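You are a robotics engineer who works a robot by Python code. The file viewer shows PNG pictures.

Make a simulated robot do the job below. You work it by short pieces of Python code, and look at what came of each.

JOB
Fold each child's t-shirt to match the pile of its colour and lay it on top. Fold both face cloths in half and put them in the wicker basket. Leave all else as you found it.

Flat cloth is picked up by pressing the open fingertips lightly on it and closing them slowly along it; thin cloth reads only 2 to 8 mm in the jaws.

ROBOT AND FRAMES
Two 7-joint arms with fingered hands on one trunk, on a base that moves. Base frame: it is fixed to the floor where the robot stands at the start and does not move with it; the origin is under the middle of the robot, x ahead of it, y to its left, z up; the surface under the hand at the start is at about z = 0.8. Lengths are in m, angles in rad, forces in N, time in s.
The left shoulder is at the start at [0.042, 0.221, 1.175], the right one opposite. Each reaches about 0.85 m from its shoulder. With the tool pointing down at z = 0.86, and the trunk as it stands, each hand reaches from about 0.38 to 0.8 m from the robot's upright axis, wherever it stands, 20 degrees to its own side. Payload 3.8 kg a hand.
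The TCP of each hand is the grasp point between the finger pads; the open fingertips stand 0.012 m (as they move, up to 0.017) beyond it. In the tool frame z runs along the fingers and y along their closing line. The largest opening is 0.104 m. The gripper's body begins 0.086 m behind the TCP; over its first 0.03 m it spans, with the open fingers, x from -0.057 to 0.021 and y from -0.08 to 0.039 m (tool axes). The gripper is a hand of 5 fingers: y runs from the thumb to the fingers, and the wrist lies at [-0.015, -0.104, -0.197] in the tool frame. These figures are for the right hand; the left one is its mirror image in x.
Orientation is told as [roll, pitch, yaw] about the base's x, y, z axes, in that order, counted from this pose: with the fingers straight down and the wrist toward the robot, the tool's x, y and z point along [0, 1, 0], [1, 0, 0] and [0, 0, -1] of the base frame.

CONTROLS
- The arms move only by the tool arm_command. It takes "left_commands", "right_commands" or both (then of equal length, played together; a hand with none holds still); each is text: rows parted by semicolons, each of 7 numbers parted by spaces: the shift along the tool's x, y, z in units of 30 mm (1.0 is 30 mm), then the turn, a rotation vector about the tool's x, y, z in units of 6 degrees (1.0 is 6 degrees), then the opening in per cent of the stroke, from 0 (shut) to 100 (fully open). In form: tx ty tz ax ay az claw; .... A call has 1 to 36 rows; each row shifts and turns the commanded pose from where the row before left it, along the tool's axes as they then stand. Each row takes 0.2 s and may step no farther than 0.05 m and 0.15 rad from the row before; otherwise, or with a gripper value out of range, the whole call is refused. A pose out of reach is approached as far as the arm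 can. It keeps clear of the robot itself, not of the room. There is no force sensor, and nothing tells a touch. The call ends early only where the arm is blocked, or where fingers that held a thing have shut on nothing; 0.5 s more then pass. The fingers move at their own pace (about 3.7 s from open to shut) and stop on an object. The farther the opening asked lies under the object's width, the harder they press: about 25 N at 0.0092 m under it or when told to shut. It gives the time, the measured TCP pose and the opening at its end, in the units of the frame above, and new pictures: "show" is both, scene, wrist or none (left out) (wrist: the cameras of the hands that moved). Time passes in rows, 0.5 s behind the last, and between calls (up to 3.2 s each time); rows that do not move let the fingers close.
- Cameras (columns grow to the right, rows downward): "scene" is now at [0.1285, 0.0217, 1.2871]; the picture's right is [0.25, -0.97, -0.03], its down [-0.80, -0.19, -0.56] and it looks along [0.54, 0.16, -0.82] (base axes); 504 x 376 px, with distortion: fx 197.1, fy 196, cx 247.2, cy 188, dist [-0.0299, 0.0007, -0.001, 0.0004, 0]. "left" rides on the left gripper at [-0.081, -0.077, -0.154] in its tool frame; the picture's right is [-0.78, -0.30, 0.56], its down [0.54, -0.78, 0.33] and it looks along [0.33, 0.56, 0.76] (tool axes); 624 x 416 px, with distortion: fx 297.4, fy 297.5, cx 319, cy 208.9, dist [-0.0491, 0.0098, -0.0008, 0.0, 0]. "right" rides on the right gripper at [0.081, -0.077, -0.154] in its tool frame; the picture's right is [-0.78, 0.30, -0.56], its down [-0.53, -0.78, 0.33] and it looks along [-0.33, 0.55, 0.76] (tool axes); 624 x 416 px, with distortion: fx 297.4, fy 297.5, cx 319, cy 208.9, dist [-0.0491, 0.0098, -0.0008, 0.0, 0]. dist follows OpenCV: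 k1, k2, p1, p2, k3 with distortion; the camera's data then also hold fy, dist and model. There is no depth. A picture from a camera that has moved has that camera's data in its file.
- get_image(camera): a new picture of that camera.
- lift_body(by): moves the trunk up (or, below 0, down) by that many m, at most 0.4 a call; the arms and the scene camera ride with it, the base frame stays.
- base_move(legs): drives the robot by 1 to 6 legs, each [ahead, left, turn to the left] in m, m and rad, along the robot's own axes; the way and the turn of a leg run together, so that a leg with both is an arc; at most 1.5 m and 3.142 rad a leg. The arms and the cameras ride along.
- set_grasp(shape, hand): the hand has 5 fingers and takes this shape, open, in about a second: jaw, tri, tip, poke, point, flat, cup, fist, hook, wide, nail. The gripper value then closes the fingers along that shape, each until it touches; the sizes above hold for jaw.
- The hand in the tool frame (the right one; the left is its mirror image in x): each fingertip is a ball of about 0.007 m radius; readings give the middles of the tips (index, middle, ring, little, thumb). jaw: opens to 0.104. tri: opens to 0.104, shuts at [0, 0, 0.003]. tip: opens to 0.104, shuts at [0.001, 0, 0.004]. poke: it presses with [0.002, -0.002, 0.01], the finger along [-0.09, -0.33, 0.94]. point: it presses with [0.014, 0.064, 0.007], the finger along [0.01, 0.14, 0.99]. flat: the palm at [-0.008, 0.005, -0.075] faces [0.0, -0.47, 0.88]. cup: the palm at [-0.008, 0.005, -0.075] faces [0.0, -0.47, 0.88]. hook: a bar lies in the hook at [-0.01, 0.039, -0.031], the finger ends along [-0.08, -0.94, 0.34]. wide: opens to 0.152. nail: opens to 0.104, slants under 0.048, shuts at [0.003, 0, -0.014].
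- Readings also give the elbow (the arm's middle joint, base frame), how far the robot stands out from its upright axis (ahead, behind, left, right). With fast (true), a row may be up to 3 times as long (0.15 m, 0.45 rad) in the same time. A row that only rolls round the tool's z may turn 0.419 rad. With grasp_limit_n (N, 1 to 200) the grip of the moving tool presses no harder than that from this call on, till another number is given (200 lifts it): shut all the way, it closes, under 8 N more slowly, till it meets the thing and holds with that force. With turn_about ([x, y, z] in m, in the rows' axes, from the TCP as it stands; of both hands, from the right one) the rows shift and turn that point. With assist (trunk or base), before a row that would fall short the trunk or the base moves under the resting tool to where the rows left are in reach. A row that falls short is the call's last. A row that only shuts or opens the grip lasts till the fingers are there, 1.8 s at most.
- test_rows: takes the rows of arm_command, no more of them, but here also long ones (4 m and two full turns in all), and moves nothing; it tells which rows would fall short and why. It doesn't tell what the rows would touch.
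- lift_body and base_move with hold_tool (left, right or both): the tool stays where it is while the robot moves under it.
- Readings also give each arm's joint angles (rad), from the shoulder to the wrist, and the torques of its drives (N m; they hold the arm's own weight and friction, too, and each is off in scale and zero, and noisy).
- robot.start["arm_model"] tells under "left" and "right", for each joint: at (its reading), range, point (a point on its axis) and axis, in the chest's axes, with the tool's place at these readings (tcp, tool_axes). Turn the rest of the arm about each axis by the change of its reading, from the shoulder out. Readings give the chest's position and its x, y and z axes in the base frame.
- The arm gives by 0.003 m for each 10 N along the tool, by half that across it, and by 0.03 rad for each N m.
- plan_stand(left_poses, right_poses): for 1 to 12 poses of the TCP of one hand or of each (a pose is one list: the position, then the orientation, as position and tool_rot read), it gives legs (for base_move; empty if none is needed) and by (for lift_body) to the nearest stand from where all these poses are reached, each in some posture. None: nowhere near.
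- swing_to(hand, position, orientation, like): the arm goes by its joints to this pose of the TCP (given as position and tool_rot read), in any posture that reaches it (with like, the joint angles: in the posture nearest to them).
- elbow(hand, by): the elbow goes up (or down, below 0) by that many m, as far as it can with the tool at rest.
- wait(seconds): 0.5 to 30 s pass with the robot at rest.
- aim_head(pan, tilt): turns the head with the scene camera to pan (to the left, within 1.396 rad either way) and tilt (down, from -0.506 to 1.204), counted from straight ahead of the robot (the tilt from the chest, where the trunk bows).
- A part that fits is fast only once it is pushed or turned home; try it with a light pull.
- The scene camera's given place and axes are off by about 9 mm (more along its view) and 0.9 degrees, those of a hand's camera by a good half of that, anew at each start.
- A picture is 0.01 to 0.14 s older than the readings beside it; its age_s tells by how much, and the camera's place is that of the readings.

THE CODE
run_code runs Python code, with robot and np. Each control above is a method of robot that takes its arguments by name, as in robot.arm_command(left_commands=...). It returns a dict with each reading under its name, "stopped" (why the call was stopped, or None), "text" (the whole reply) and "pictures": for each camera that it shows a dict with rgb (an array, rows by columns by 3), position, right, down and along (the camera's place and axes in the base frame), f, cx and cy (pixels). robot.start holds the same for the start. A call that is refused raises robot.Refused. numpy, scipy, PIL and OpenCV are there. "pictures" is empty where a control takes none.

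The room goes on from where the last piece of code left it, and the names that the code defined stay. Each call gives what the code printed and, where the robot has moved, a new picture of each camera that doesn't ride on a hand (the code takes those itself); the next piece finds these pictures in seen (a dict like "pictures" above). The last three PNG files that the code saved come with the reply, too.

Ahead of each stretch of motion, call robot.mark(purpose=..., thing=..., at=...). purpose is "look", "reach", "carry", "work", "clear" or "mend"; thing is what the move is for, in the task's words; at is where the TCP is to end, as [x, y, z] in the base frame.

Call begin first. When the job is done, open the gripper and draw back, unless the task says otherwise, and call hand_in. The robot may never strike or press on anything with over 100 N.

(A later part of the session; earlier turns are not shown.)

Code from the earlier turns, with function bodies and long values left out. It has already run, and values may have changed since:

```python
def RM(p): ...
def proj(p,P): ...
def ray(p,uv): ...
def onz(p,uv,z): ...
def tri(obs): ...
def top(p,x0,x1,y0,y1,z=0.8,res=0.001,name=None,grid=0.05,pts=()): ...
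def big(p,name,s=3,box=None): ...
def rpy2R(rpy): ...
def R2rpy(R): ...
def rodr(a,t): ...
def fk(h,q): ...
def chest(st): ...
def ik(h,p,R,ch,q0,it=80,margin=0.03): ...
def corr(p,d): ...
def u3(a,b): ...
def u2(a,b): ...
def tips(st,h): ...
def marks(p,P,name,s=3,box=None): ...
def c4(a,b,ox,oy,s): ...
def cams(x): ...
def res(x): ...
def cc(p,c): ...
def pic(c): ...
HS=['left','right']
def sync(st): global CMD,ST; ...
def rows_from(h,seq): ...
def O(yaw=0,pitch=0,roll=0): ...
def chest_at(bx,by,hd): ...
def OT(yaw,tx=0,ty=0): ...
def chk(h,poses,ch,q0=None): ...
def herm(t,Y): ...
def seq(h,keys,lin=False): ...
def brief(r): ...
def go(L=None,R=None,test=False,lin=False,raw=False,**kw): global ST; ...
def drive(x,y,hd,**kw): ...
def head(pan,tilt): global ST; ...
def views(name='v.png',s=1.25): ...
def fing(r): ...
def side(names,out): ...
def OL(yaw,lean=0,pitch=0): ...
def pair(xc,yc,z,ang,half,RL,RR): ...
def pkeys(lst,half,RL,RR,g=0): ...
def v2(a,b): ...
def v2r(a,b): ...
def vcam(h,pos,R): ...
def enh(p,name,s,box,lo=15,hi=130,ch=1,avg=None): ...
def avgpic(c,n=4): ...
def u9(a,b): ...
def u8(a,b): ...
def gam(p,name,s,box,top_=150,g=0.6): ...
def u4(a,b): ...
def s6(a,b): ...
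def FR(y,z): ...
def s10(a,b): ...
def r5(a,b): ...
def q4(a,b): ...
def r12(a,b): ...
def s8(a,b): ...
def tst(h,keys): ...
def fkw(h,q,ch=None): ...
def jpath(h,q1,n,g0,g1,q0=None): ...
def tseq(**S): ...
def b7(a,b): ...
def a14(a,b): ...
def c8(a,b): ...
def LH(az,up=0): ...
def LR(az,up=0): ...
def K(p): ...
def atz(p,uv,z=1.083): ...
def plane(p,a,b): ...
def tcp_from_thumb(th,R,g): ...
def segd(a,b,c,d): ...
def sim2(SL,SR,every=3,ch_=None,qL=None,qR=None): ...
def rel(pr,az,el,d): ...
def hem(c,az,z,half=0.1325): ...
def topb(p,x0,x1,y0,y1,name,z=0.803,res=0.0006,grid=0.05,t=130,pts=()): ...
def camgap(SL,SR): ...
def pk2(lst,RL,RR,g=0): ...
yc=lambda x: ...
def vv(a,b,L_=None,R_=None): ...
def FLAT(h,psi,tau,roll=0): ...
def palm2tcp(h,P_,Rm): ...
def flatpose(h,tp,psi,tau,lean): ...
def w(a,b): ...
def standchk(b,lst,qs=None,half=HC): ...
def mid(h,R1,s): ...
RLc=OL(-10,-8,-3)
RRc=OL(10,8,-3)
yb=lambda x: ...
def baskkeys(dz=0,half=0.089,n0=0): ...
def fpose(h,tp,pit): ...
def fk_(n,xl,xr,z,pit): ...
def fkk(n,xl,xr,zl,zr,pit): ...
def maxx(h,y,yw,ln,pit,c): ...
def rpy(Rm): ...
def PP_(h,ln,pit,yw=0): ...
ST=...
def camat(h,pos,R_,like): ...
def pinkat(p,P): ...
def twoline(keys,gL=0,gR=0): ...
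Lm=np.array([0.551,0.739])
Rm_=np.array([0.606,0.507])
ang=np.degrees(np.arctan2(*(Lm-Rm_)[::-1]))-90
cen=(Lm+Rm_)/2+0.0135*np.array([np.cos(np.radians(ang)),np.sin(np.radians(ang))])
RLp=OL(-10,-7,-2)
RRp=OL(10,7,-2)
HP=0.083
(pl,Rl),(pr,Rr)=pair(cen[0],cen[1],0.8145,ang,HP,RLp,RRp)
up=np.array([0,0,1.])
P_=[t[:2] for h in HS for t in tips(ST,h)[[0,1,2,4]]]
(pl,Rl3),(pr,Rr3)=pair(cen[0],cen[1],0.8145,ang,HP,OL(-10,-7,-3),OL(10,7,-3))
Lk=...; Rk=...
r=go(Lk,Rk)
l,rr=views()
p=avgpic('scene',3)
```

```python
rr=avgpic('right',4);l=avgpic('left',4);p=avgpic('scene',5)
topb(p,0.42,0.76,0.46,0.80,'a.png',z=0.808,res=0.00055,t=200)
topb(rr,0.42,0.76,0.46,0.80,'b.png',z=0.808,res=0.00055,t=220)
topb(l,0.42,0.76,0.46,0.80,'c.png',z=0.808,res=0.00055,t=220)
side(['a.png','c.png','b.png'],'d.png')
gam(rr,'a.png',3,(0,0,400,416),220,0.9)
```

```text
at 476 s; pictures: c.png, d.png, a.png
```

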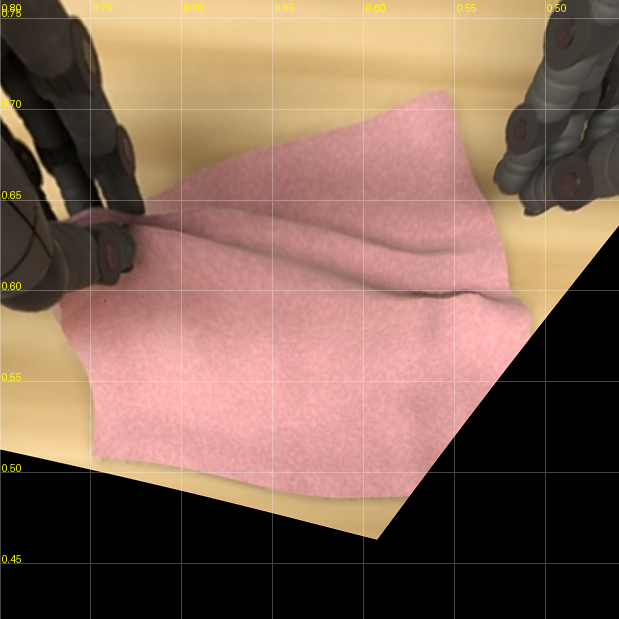

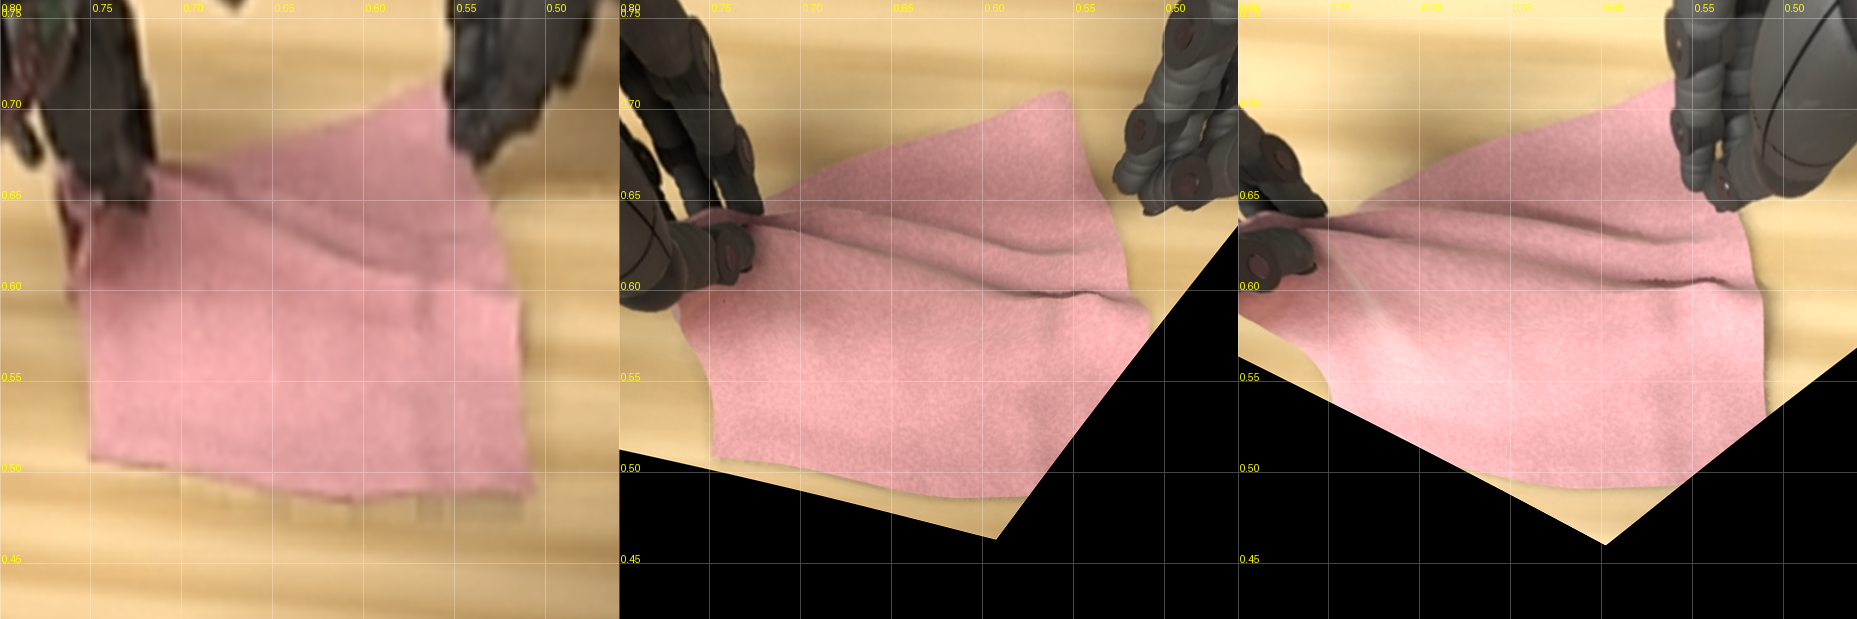

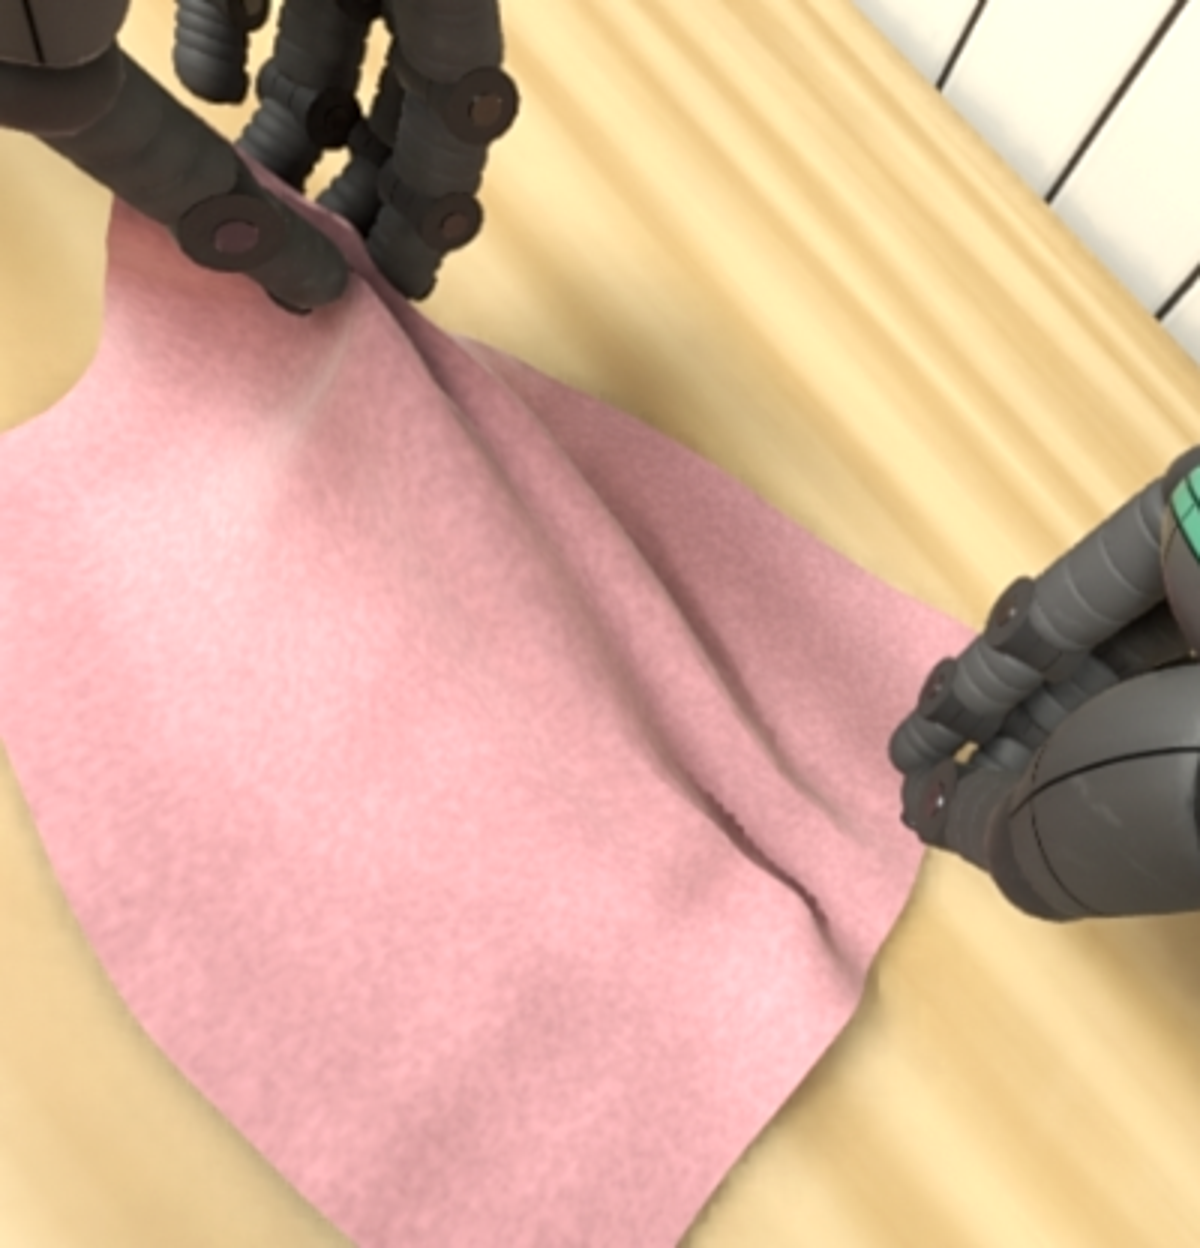

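```python
RB=OL(16,6,-2)
robot.mark(purpose='mend',thing='pink face cloth',at=[0.613,0.555,0.815])
Rk=[(6,(0.613,0.550,0.866),mid('right',RB,0.6),35),(13,(0.613,0.554,0.836),RB,66),(14,(0.613,0.554,0.830),RB,66),(17,(0.613,0.554,0.8155),RB,66)]
Lk=[(13,(0.585,0.707,0.862),OL(-3,-9,-5),0)]
SL_,SR_=seq('left',Lk),seq('right',Rk);SL_+=[SL_[-1]]*(len(SR_)-len(SL_));print(camgap(SL_,SR_))
if camgap(SL_,SR_).min()>=0.07:
    r=go(Lk,Rk)
    fing(r)
    rr=avgpic('right',3);l=avgpic('left',3)
    P_=[t[:2] for t in tips(ST,'right')[[0,1,2,4]]]
    topb(rr,0.42,0.76,0.46,0.80,'b.png',z=0.808,res=0.00055,t=220,pts=P_)
    topb(l,0.42,0.76,0.46,0.80,'c.png',z=0.808,res=0.00055,t=220,pts=P_)
    side(['c.png','b.png'],'d.png');views()
```

```text
[0.08 0.07 0.07 0.07 0.07 0.07 0.07 0.07 0.07 0.07 0.07 0.07 0.07 0.07 0.08 0.08 0.08]
t 479.7 stopped: None chest z 1.1799
  left [0.5849 0.7069 0.8619] err mm [-0.1 -0.1 -0.1] rot err [0.005 0.    0.004] gap 0.0089 tipz [0.8528 0.8502 0.8515 0.8547] elbow [0.2819, 1.0151, 1.1343]
  right [0.6133 0.5545 0.8188] err mm [0.3 0.5 3.3] rot err [0.003 0.001 0.004] gap 0.0692 tipz [0.8101 0.8082 0.8096 0.8069] elbow [0.3029, 0.2459, 1.0679]
[[-0.0056, 0.015, 0.0043], [0.0118, 0.0141, 0.0042], [0.0274, 0.0071, -0.0002], [0.0424, 0.0101, -0.0122], [-0.0029, -0.0019, 0.0005]]
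[[0.0064, 0.0409, 0.0038], [-0.0112, 0.0419, 0.0039], [-0.0278, 0.0424, 0.0007], [-0.043, 0.0445, -0.0128], [0.0001, -0.0426, 0.0034]]
[17.3, 0.54, 6.62, 0.72, -0.43, 0.5, -0.04]
[14.55, -0.68, 6.32, 1.29, 0.04, 0.12, -0.08]
at 480 s; pictures: scene, c.png, d.png, v.png
```

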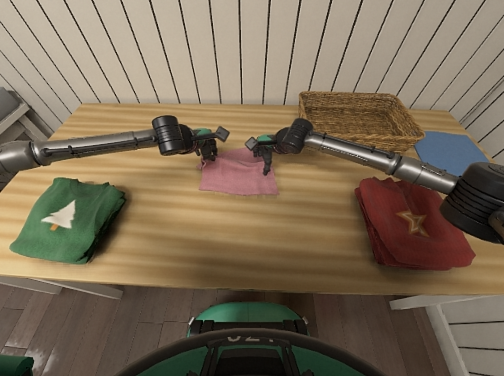

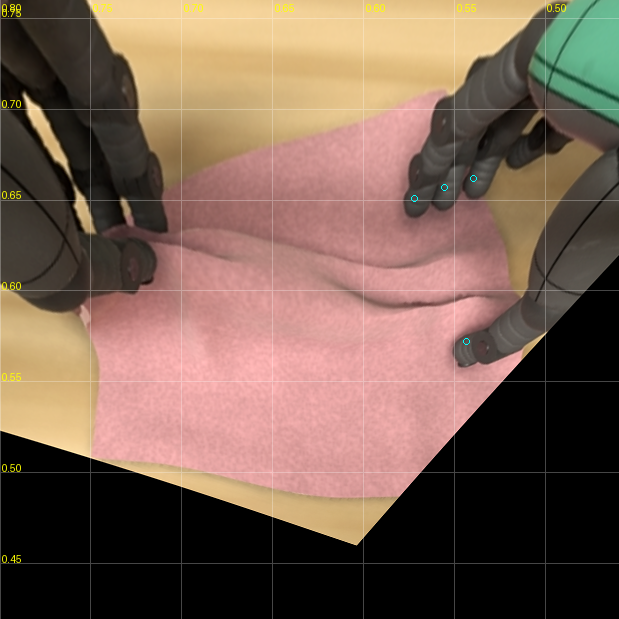

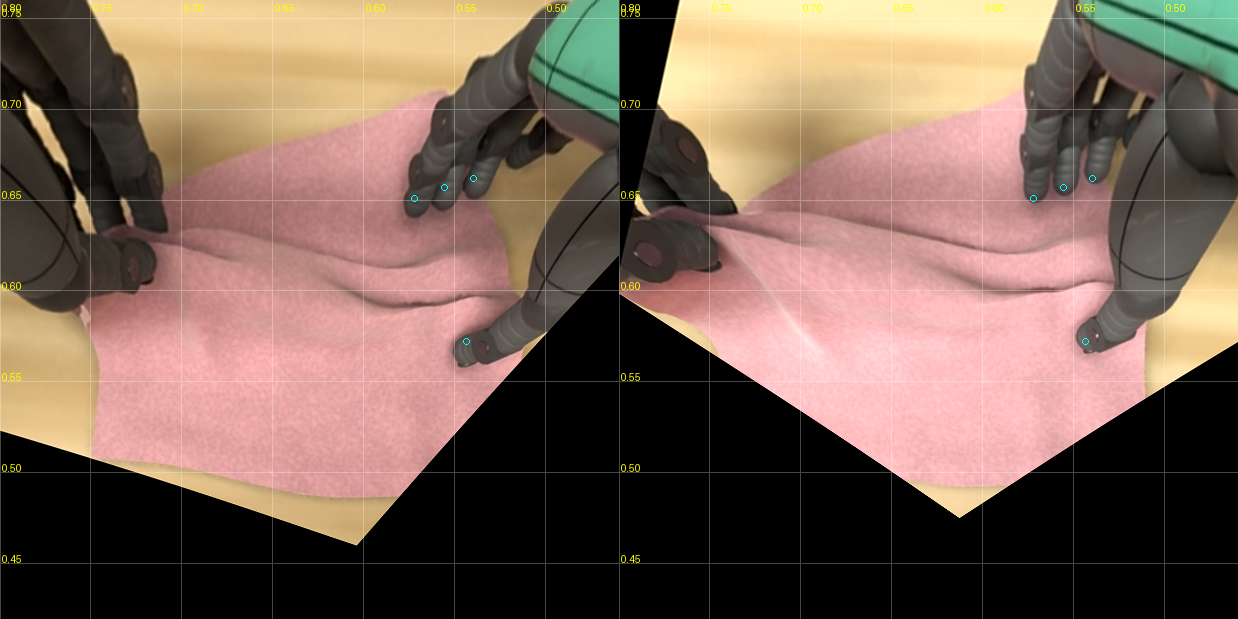

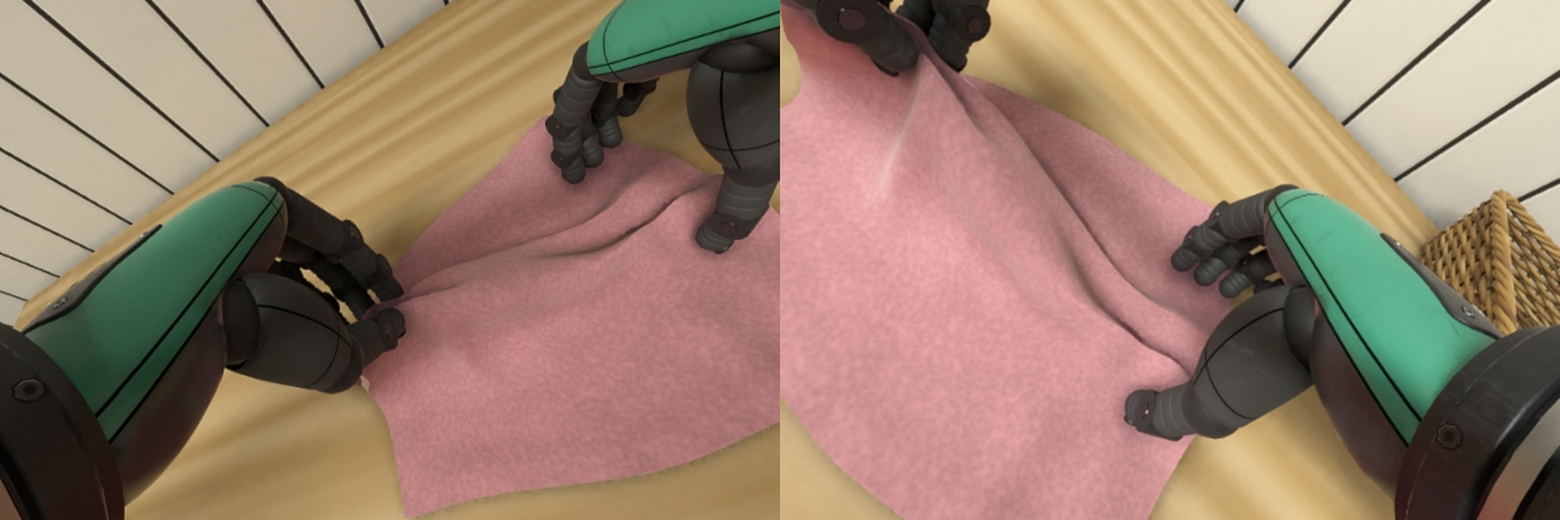

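```python
robot.mark(purpose='mend',thing='pink face cloth',at=[0.613,0.554,0.815])
r=go(None,[(1,(0.613,0.554,0.8155),OL(16,6,-1.2),66),(18,(0.613,0.554,0.8152),OL(16,6,-3),0),(20,None,None,0)],lin=True)
fing(r)
rr=avgpic('right',4);l=avgpic('left',4)
gam(rr,'a.png',5,(220,160,400,340),160,0.7)
gam(l,'b.png',6,(400,40,624,200),160,0.7)
```

```text
t 484.1 stopped: None chest z 1.1799
  left [0.585  0.7071 0.862 ] err mm [-0.   0.1  0. ] rot err [0.005 0.    0.004] gap 0.0089 tipz [0.8529 0.8503 0.8516 0.8548] elbow [0.2819, 1.0151, 1.1343]
  right [0.6132 0.5552 0.8176] err mm [0.2 1.2 2.4] rot err [ 0.002 -0.004  0.004] gap 0.0096 tipz [0.8077 0.807  0.808  0.8111] elbow [0.301, 0.2438, 1.0659]
[[-0.0056, 0.015, 0.0043], [0.0118, 0.0141, 0.0042], [0.0274, 0.0071, -0.0002], [0.0424, 0.0101, -0.0122], [-0.0029, -0.0019, 0.0005]]
[[0.007, 0.0129, 0.0044], [-0.0116, 0.0118, 0.0031], [-0.027, 0.0069, 0.0001], [-0.0427, 0.0076, -0.0118], [0.0021, -0.0052, -0.0006]]
[17.67, 0.9, 6.63, 0.69, -0.43, 0.45, -0.04]
[14.15, 0.46, 6.14, 0.19, 0.0, -0.2, -0.1]
at 484 s; pictures: scene, a.png, b.png
```

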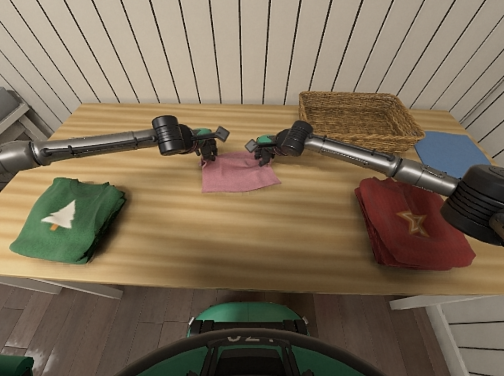

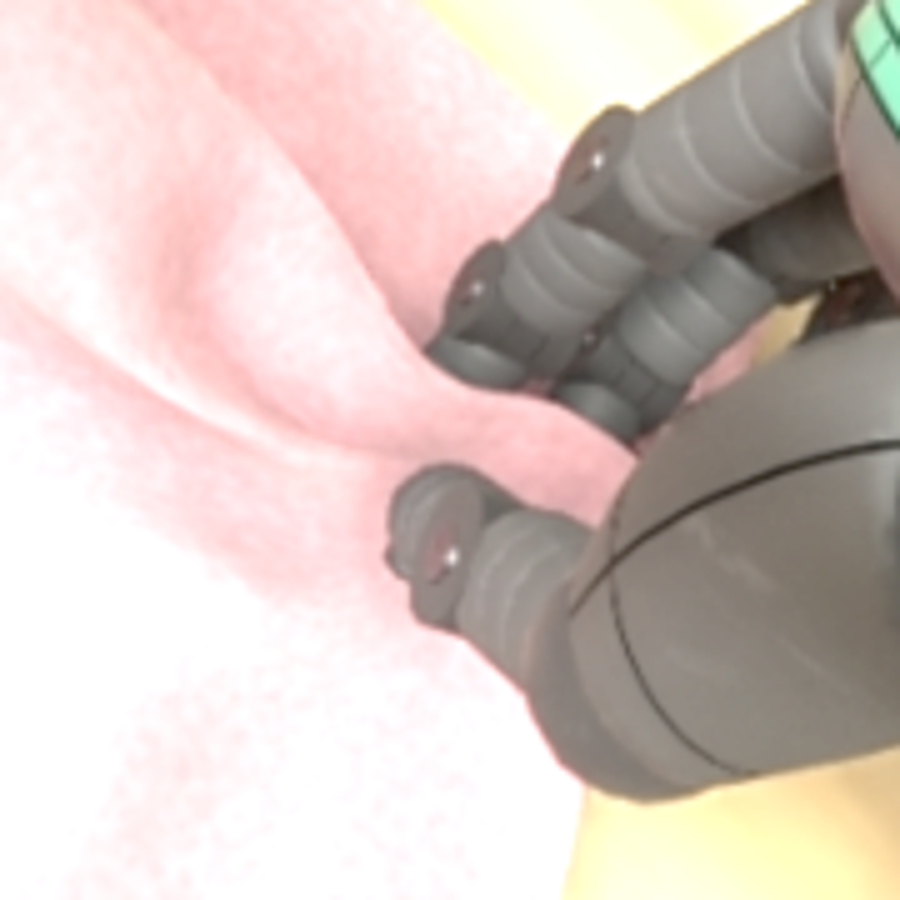

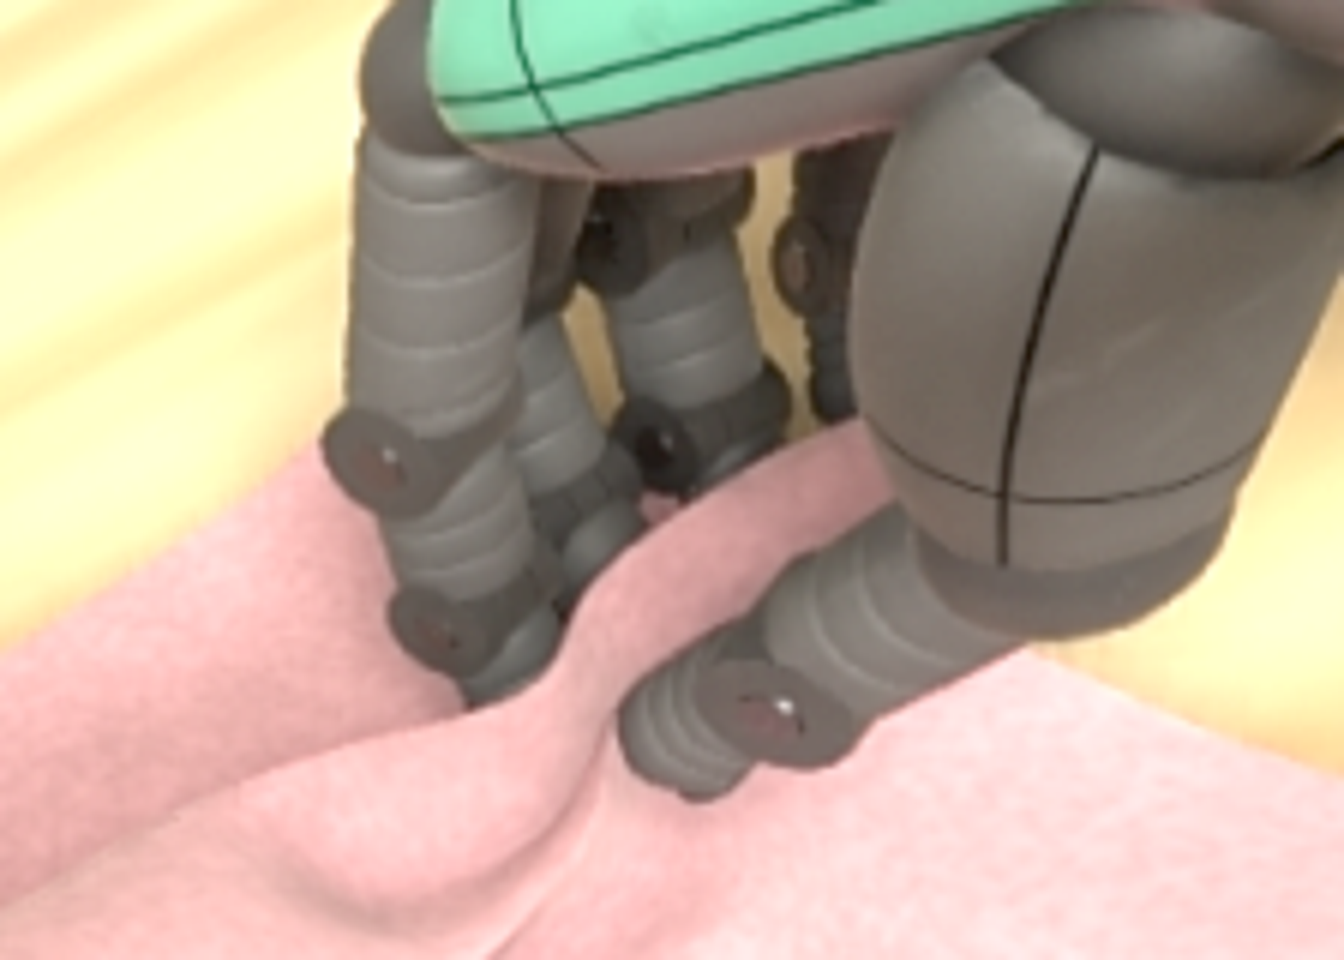

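```python
Lk,Rk=pk2([(7,0.600,0.63,0.875,10,2,0.081),(14,0.65,0.617,0.975,5,13,0.082),(21,0.763,0.605,1.04,0.3,27,0.083)],RLc,RRc)
print(camgap(seq('left',Lk),seq('right',Rk)))
robot.mark(purpose='work',thing='pink face cloth',at=[0.763,0.605,1.04])
r=go(Lk,Rk)
l,rr=views()
p=avgpic('scene',3);gam(p,'a.png',6,(170,20,330,140),190,0.8)
```

```text
[0.08 0.08 0.08 0.07 0.07 0.07 0.07 0.08 0.08 0.08 0.08 0.08 0.08 0.08 0.08 0.08 0.08 0.08 0.08 0.08 0.08]
t 488.8 stopped: None chest z 1.1794
  left [0.763  0.6878 1.0397] err mm [ 0.4 -0.2 -0.3] rot err [0.004 0.004 0.004] gap 0.0078 tipz [1.0358 1.0354 1.0352 1.0332] elbow [0.3271, 0.9528, 1.1801]
  right [0.7632 0.5217 1.0407] err mm [-0.2 -0.3  0.7] rot err [ 0.007  0.002 -0.   ] gap 0.0048 tipz [1.0358 1.0354 1.0343 1.0312] elbow [0.327, 0.2561, 1.1291]
at 490 s; pictures: scene, v.png, a.png
```

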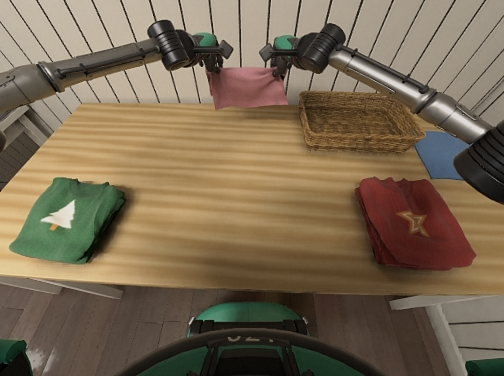

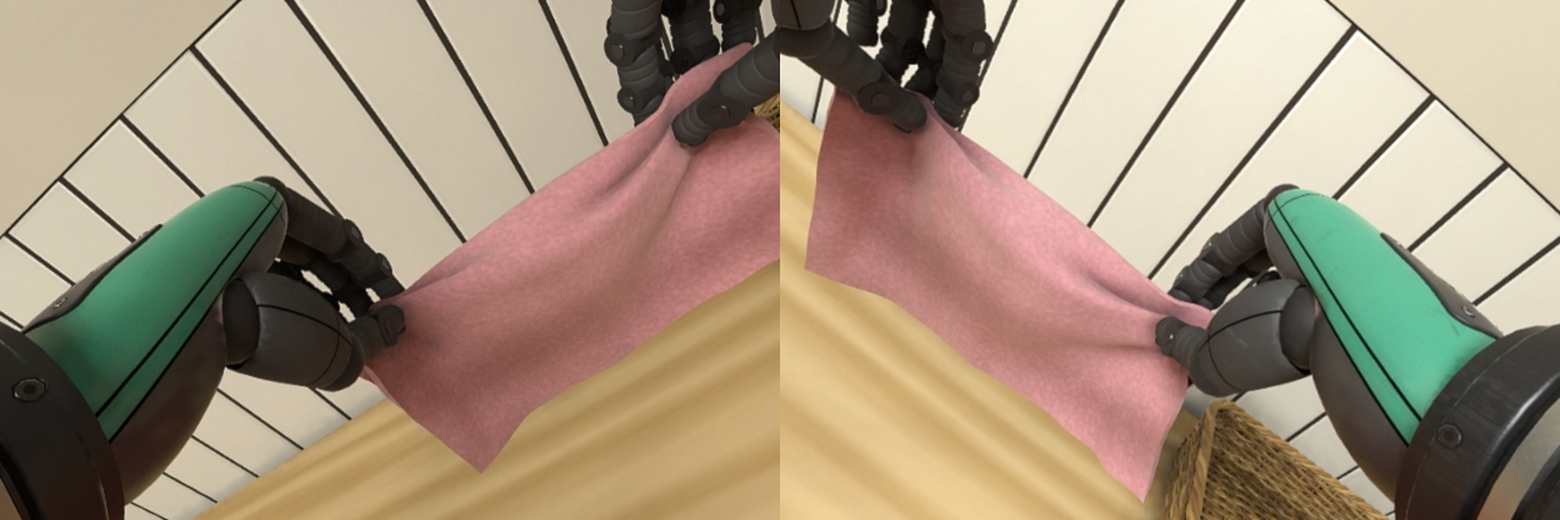

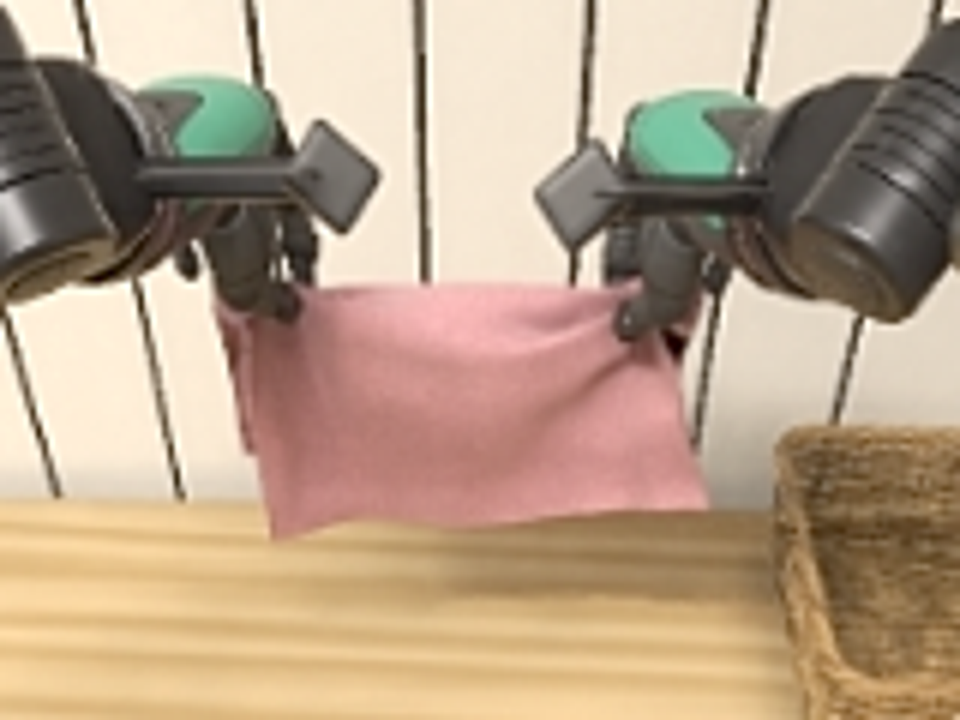

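```python
NL=tri([(p,(215.3,110)),(l,(385.6,377.6)),(rr,(20,214.4))]);NR=tri([(p,(288.3,104.7)),(rr,(292,402.4))])
print(NL,NR)
for h,N in (('left',NL),('right',NR)): print(h,N[0]-np.array(ST[h+'_position']))
d=ray(p,(211.3,95.5));print(d)
o=np.array(p['position']);d=np.ravel(d)
for x in (0.77,0.79,0.81,0.83): print(o+d*(x-o[0])/d[0])
```

```text
(array([0.7537, 0.7079, 0.9199]), [0.3332209093255523, 4.840681620251658, 6.48628230963905]) (array([0.7381, 0.4691, 0.9474]), [0.37604827157808607, 1.575056784540825])
left [-0.0093  0.0201 -0.1198]
right [-0.0251 -0.0526 -0.0933]
[[ 0.8626  0.1626 -0.4791]]
[0.77   0.7165 0.9607]
[0.79   0.7203 0.9496]
[0.81   0.724  0.9385]
[0.83   0.7278 0.9274]
at 490 s; pictures: none, as the robot has not moved
```

```python
robot.mark(purpose='carry',thing='pink face cloth',at=[0.766,0.204,1.04])
r=drive(0.026,0.23,-2)
brief(ST)
l,rr=views()
Lk,Rk=baskkeys(0,0.083)
print([np.round(k[1],3) for k in Lk]);print(camgap(seq('left',Lk),seq('right',Rk)))
go(Lk,Rk,test=True)
```

```text
base [0.0295, 0.2335, -0.035] None
t 492.6 stopped: None chest z 1.1793
  left [0.7681 0.2879 1.0396] err mm [0. 0. 0.] rot err [0. 0. 0.] gap 0.0067 tipz [1.0359 1.0348 1.0346 1.0322] elbow [0.342, 0.5701, 1.1801]
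  right [0.7628 0.1223 1.0404] err mm [0. 0. 0.] rot err [0. 0. 0.] gap 0.0048 tipz [1.0355 1.0351 1.034  1.0309] elbow [0.318, -0.1279, 1.1291]
[array([0.838, 0.286, 0.965]), array([0.845, 0.285, 0.928]), array([0.815, 0.287, 0.903]), array([0.781, 0.288, 0.868]), array([0.751, 0.289, 0.831])]
[0.08 0.08 0.08 0.08 0.08 0.08 0.08 0.08 0.08 0.08 0.08 0.08 0.08 0.08 0.08 0.08 0.08 0.08 0.08 0.08 0.08 0.08]
in reach
at 493 s; pictures: scene, v.png
```

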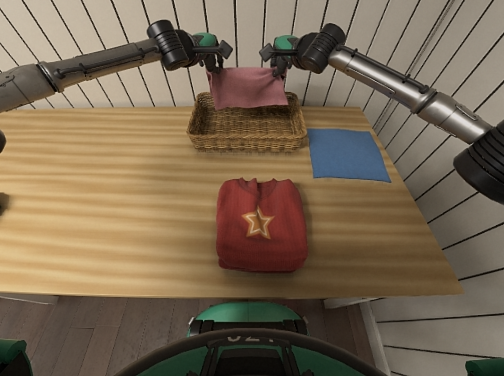

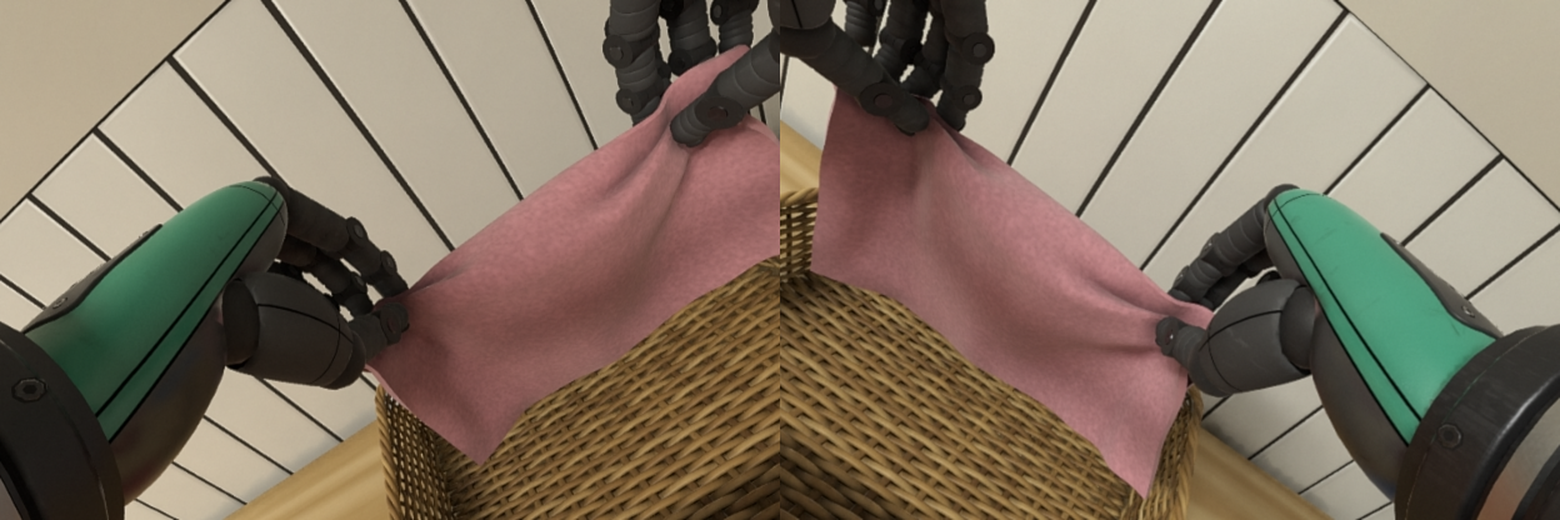

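```python
def bk(dz=0,half=0.083,dy=0.0,xe=0.748):
    return pk2([(6,0.843,yb(0.843)+dy,0.972+dz,-2,36,half),(9,0.843,yb(0.843)+dy,0.94+dz,-2,36,half),(13,0.812,yb(0.812)+dy,0.910+dz,-2,28,half),(17,0.778,yb(0.778)+dy,0.872+dz,-2,15,half),(22,xe,yb(xe)+dy,0.832+dz,-2,2,half)],RLc,RRc)
Lk,Rk=bk(0,0.083,0.004)
robot.mark(purpose='carry',thing='pink face cloth',at=[0.748,0.21,0.832])
r=go(Lk,Rk)
rr=avgpic('right',4);l=avgpic('left',4);p=avgpic('scene',4)
topb(p,0.64,0.96,0.03,0.39,'a.png',z=0.822,res=0.0006,t=160)
topb(rr,0.64,0.96,0.03,0.39,'b.png',z=0.822,res=0.0006,t=170)
topb(l,0.64,0.96,0.03,0.39,'c.png',z=0.822,res=0.0006,t=170)
side(['a.png','c.png','b.png'],'d.png');views()
```

```text
t 498.0 stopped: None chest z 1.1789
  left [0.7504 0.2941 0.8325] err mm [-0.5  1.3  0.5] rot err [ 0.001 -0.001 -0.004] gap 0.0059 tipz [0.8228 0.8217 0.8225 0.8258] elbow [0.3591, 0.496, 1.1179]
  right [0.7451 0.1285 0.8344] err mm [-0.   1.6  2.4] rot err [ 0.003 -0.005  0.001] gap 0.0041 tipz [0.8242 0.8219 0.8239 0.8263] elbow [0.3331, -0.0551, 1.0832]
at 498 s; pictures: scene, c.png, d.png, v.png
```

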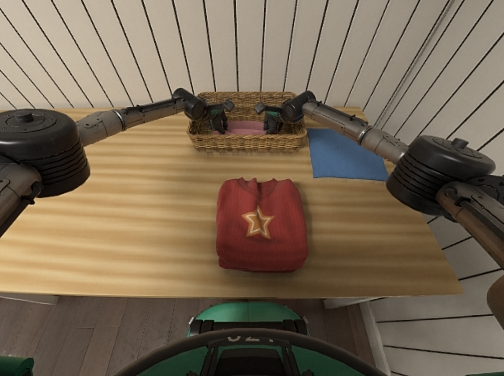

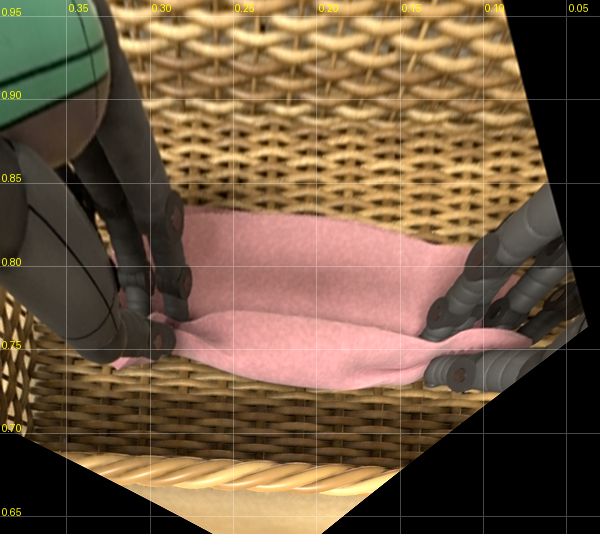

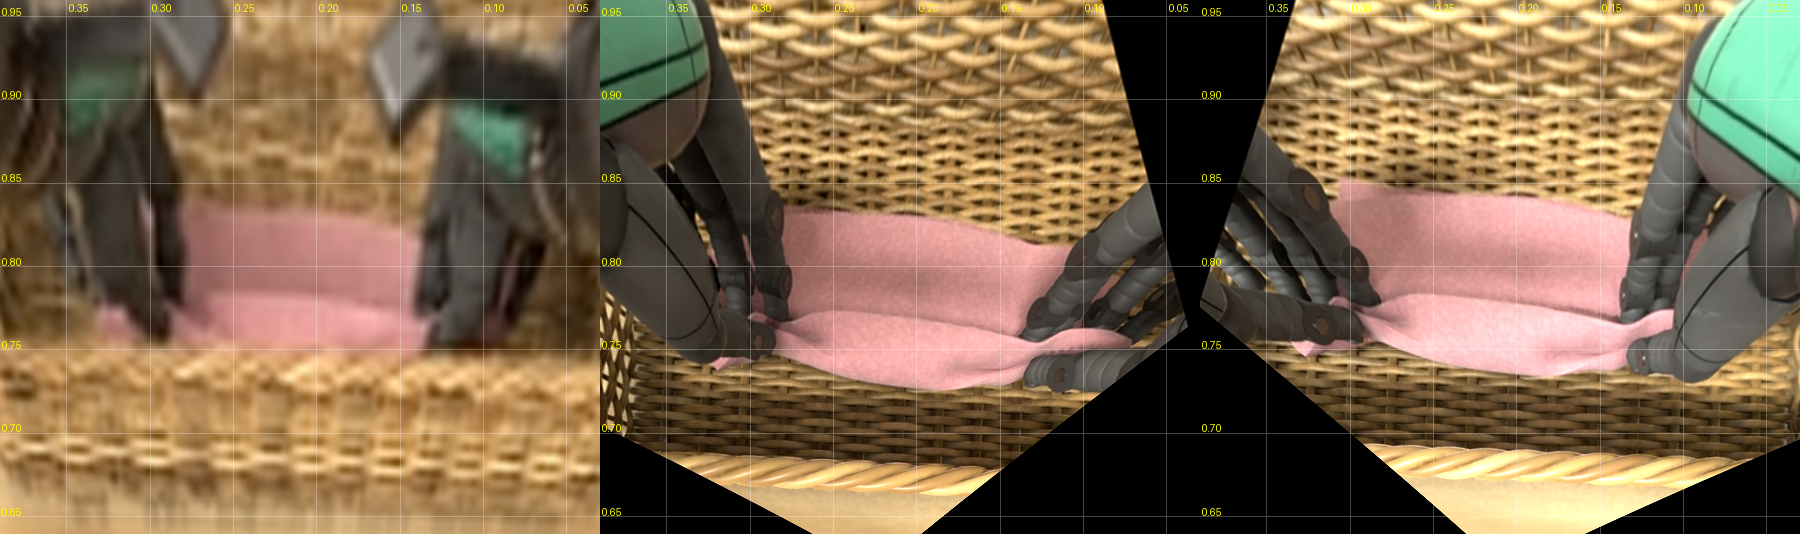

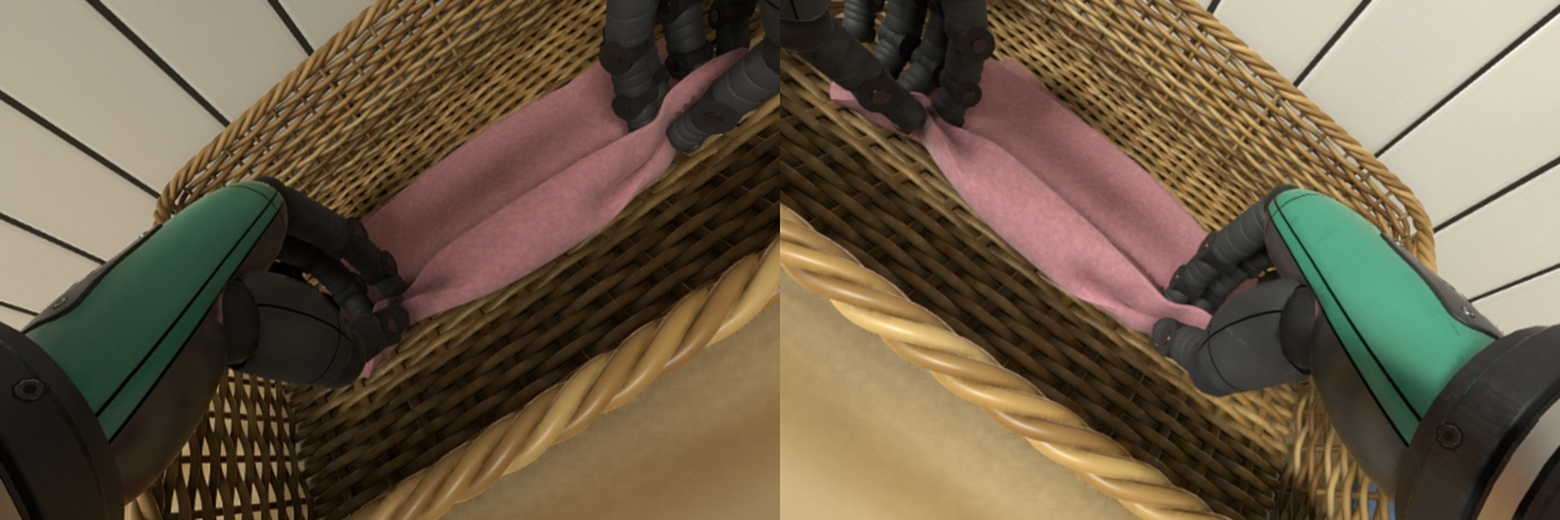

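```python
rr=avgpic('right',6);l=avgpic('left',6)
gam(rr,'a.png',6,(130,30,360,210),170,1.0)
gam(l,'b.png',6,(280,20,560,200),170,1.0)
```

```text
at 498 s; pictures: a.png, b.png
```

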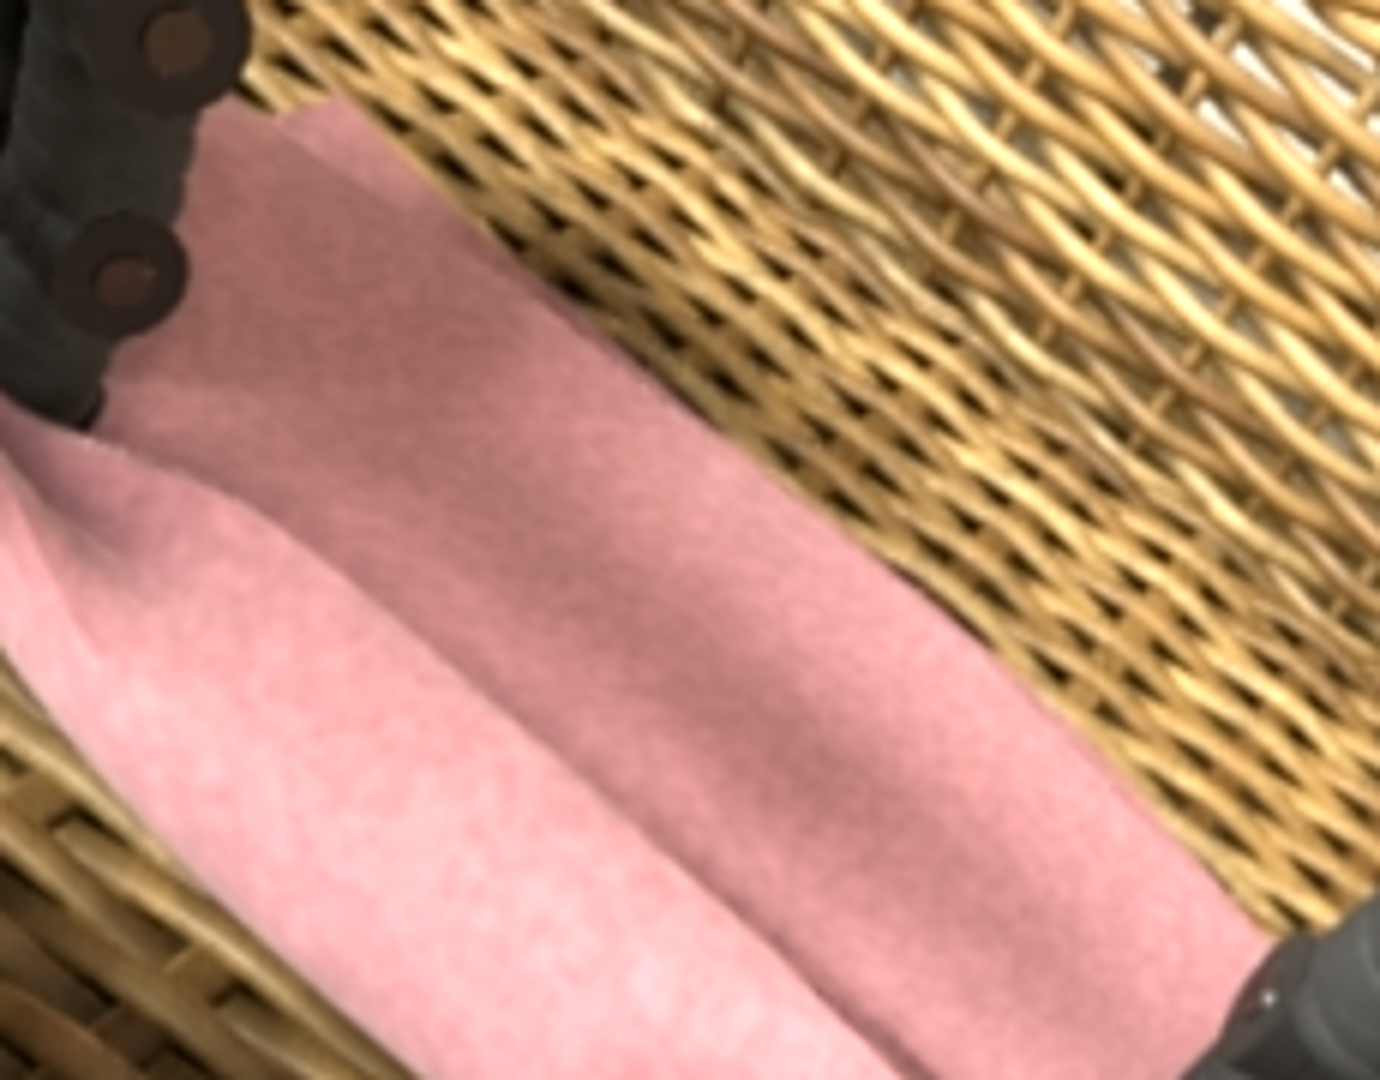

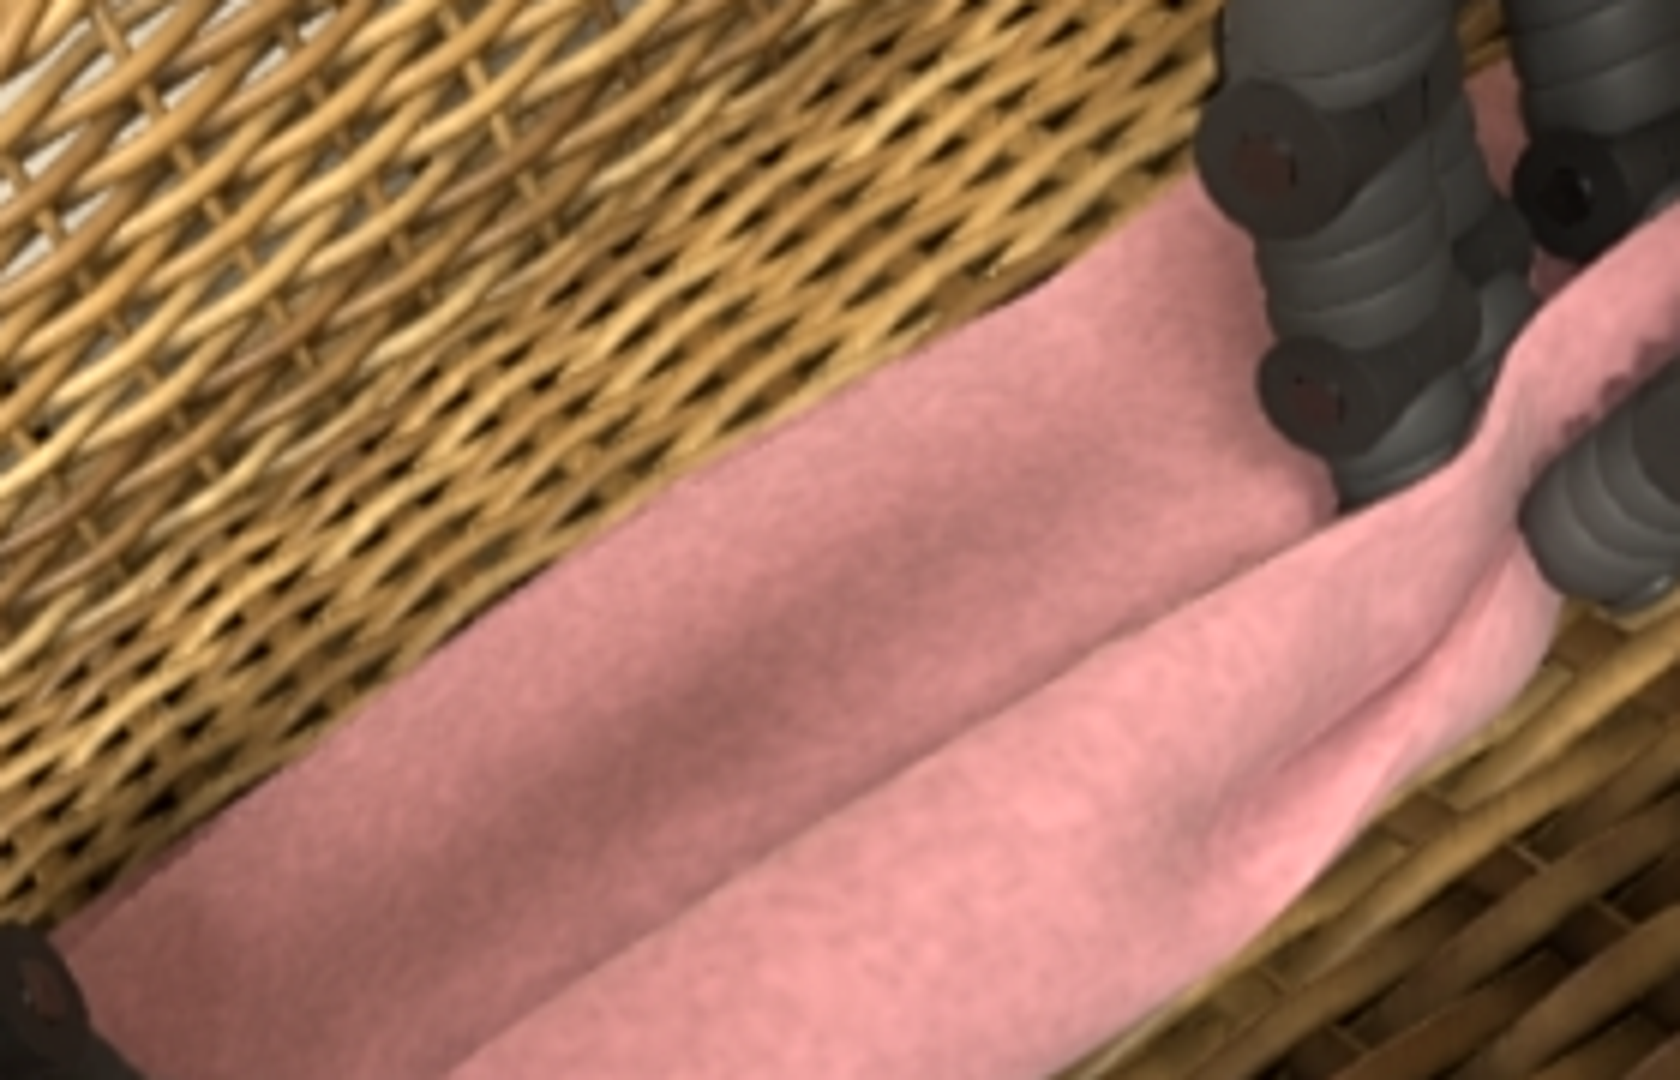

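```python
Lk,Rk=pk2([(2,0.748,yb(0.748)+0.004,0.838,-2,2,0.083),(8,0.746,yb(0.746)+0.004,0.848,-2,2,0.083),(10,0.746,yb(0.746)+0.004,0.852,-2,2,0.083),(15,0.744,yb(0.744)+0.004,0.888,-2,3,0.084)],RLc,RRc)
gs=[8,36,38,40]
Lk=[(k[0],k[1],k[2],g) for k,g in zip(Lk,gs)];Rk=[(k[0],k[1],k[2],g) for k,g in zip(Rk,gs)]
robot.mark(purpose='clear',thing='pink face cloth',at=[0.744,0.21,0.888])
r=go(Lk,Rk)
rr=avgpic('right',4);l=avgpic('left',4);p=avgpic('scene',4)
topb(rr,0.64,0.96,0.03,0.39,'b.png',z=0.822,res=0.0005,t=170)
topb(l,0.64,0.96,0.03,0.39,'c.png',z=0.822,res=0.0005,t=170)
side(['c.png','b.png'],'d.png');views()
```

```text
t 502.0 stopped: None chest z 1.179
  left [0.7463 0.2941 0.8878] err mm [-0.6  0.2 -0.2] rot err [ 0.002 -0.002 -0.003] gap 0.0411 tipz [0.8795 0.878  0.8806 0.8744] elbow [0.3581, 0.5209, 1.1532]
  right [0.7411 0.1275 0.8874] err mm [ 0.   1.5 -0.6] rot err [ 0.    -0.003 -0.   ] gap 0.04 tipz [0.8802 0.8787 0.88   0.8746] elbow [0.3332, -0.0811, 1.1059]
at 502 s; pictures: scene, c.png, d.png, v.png
```

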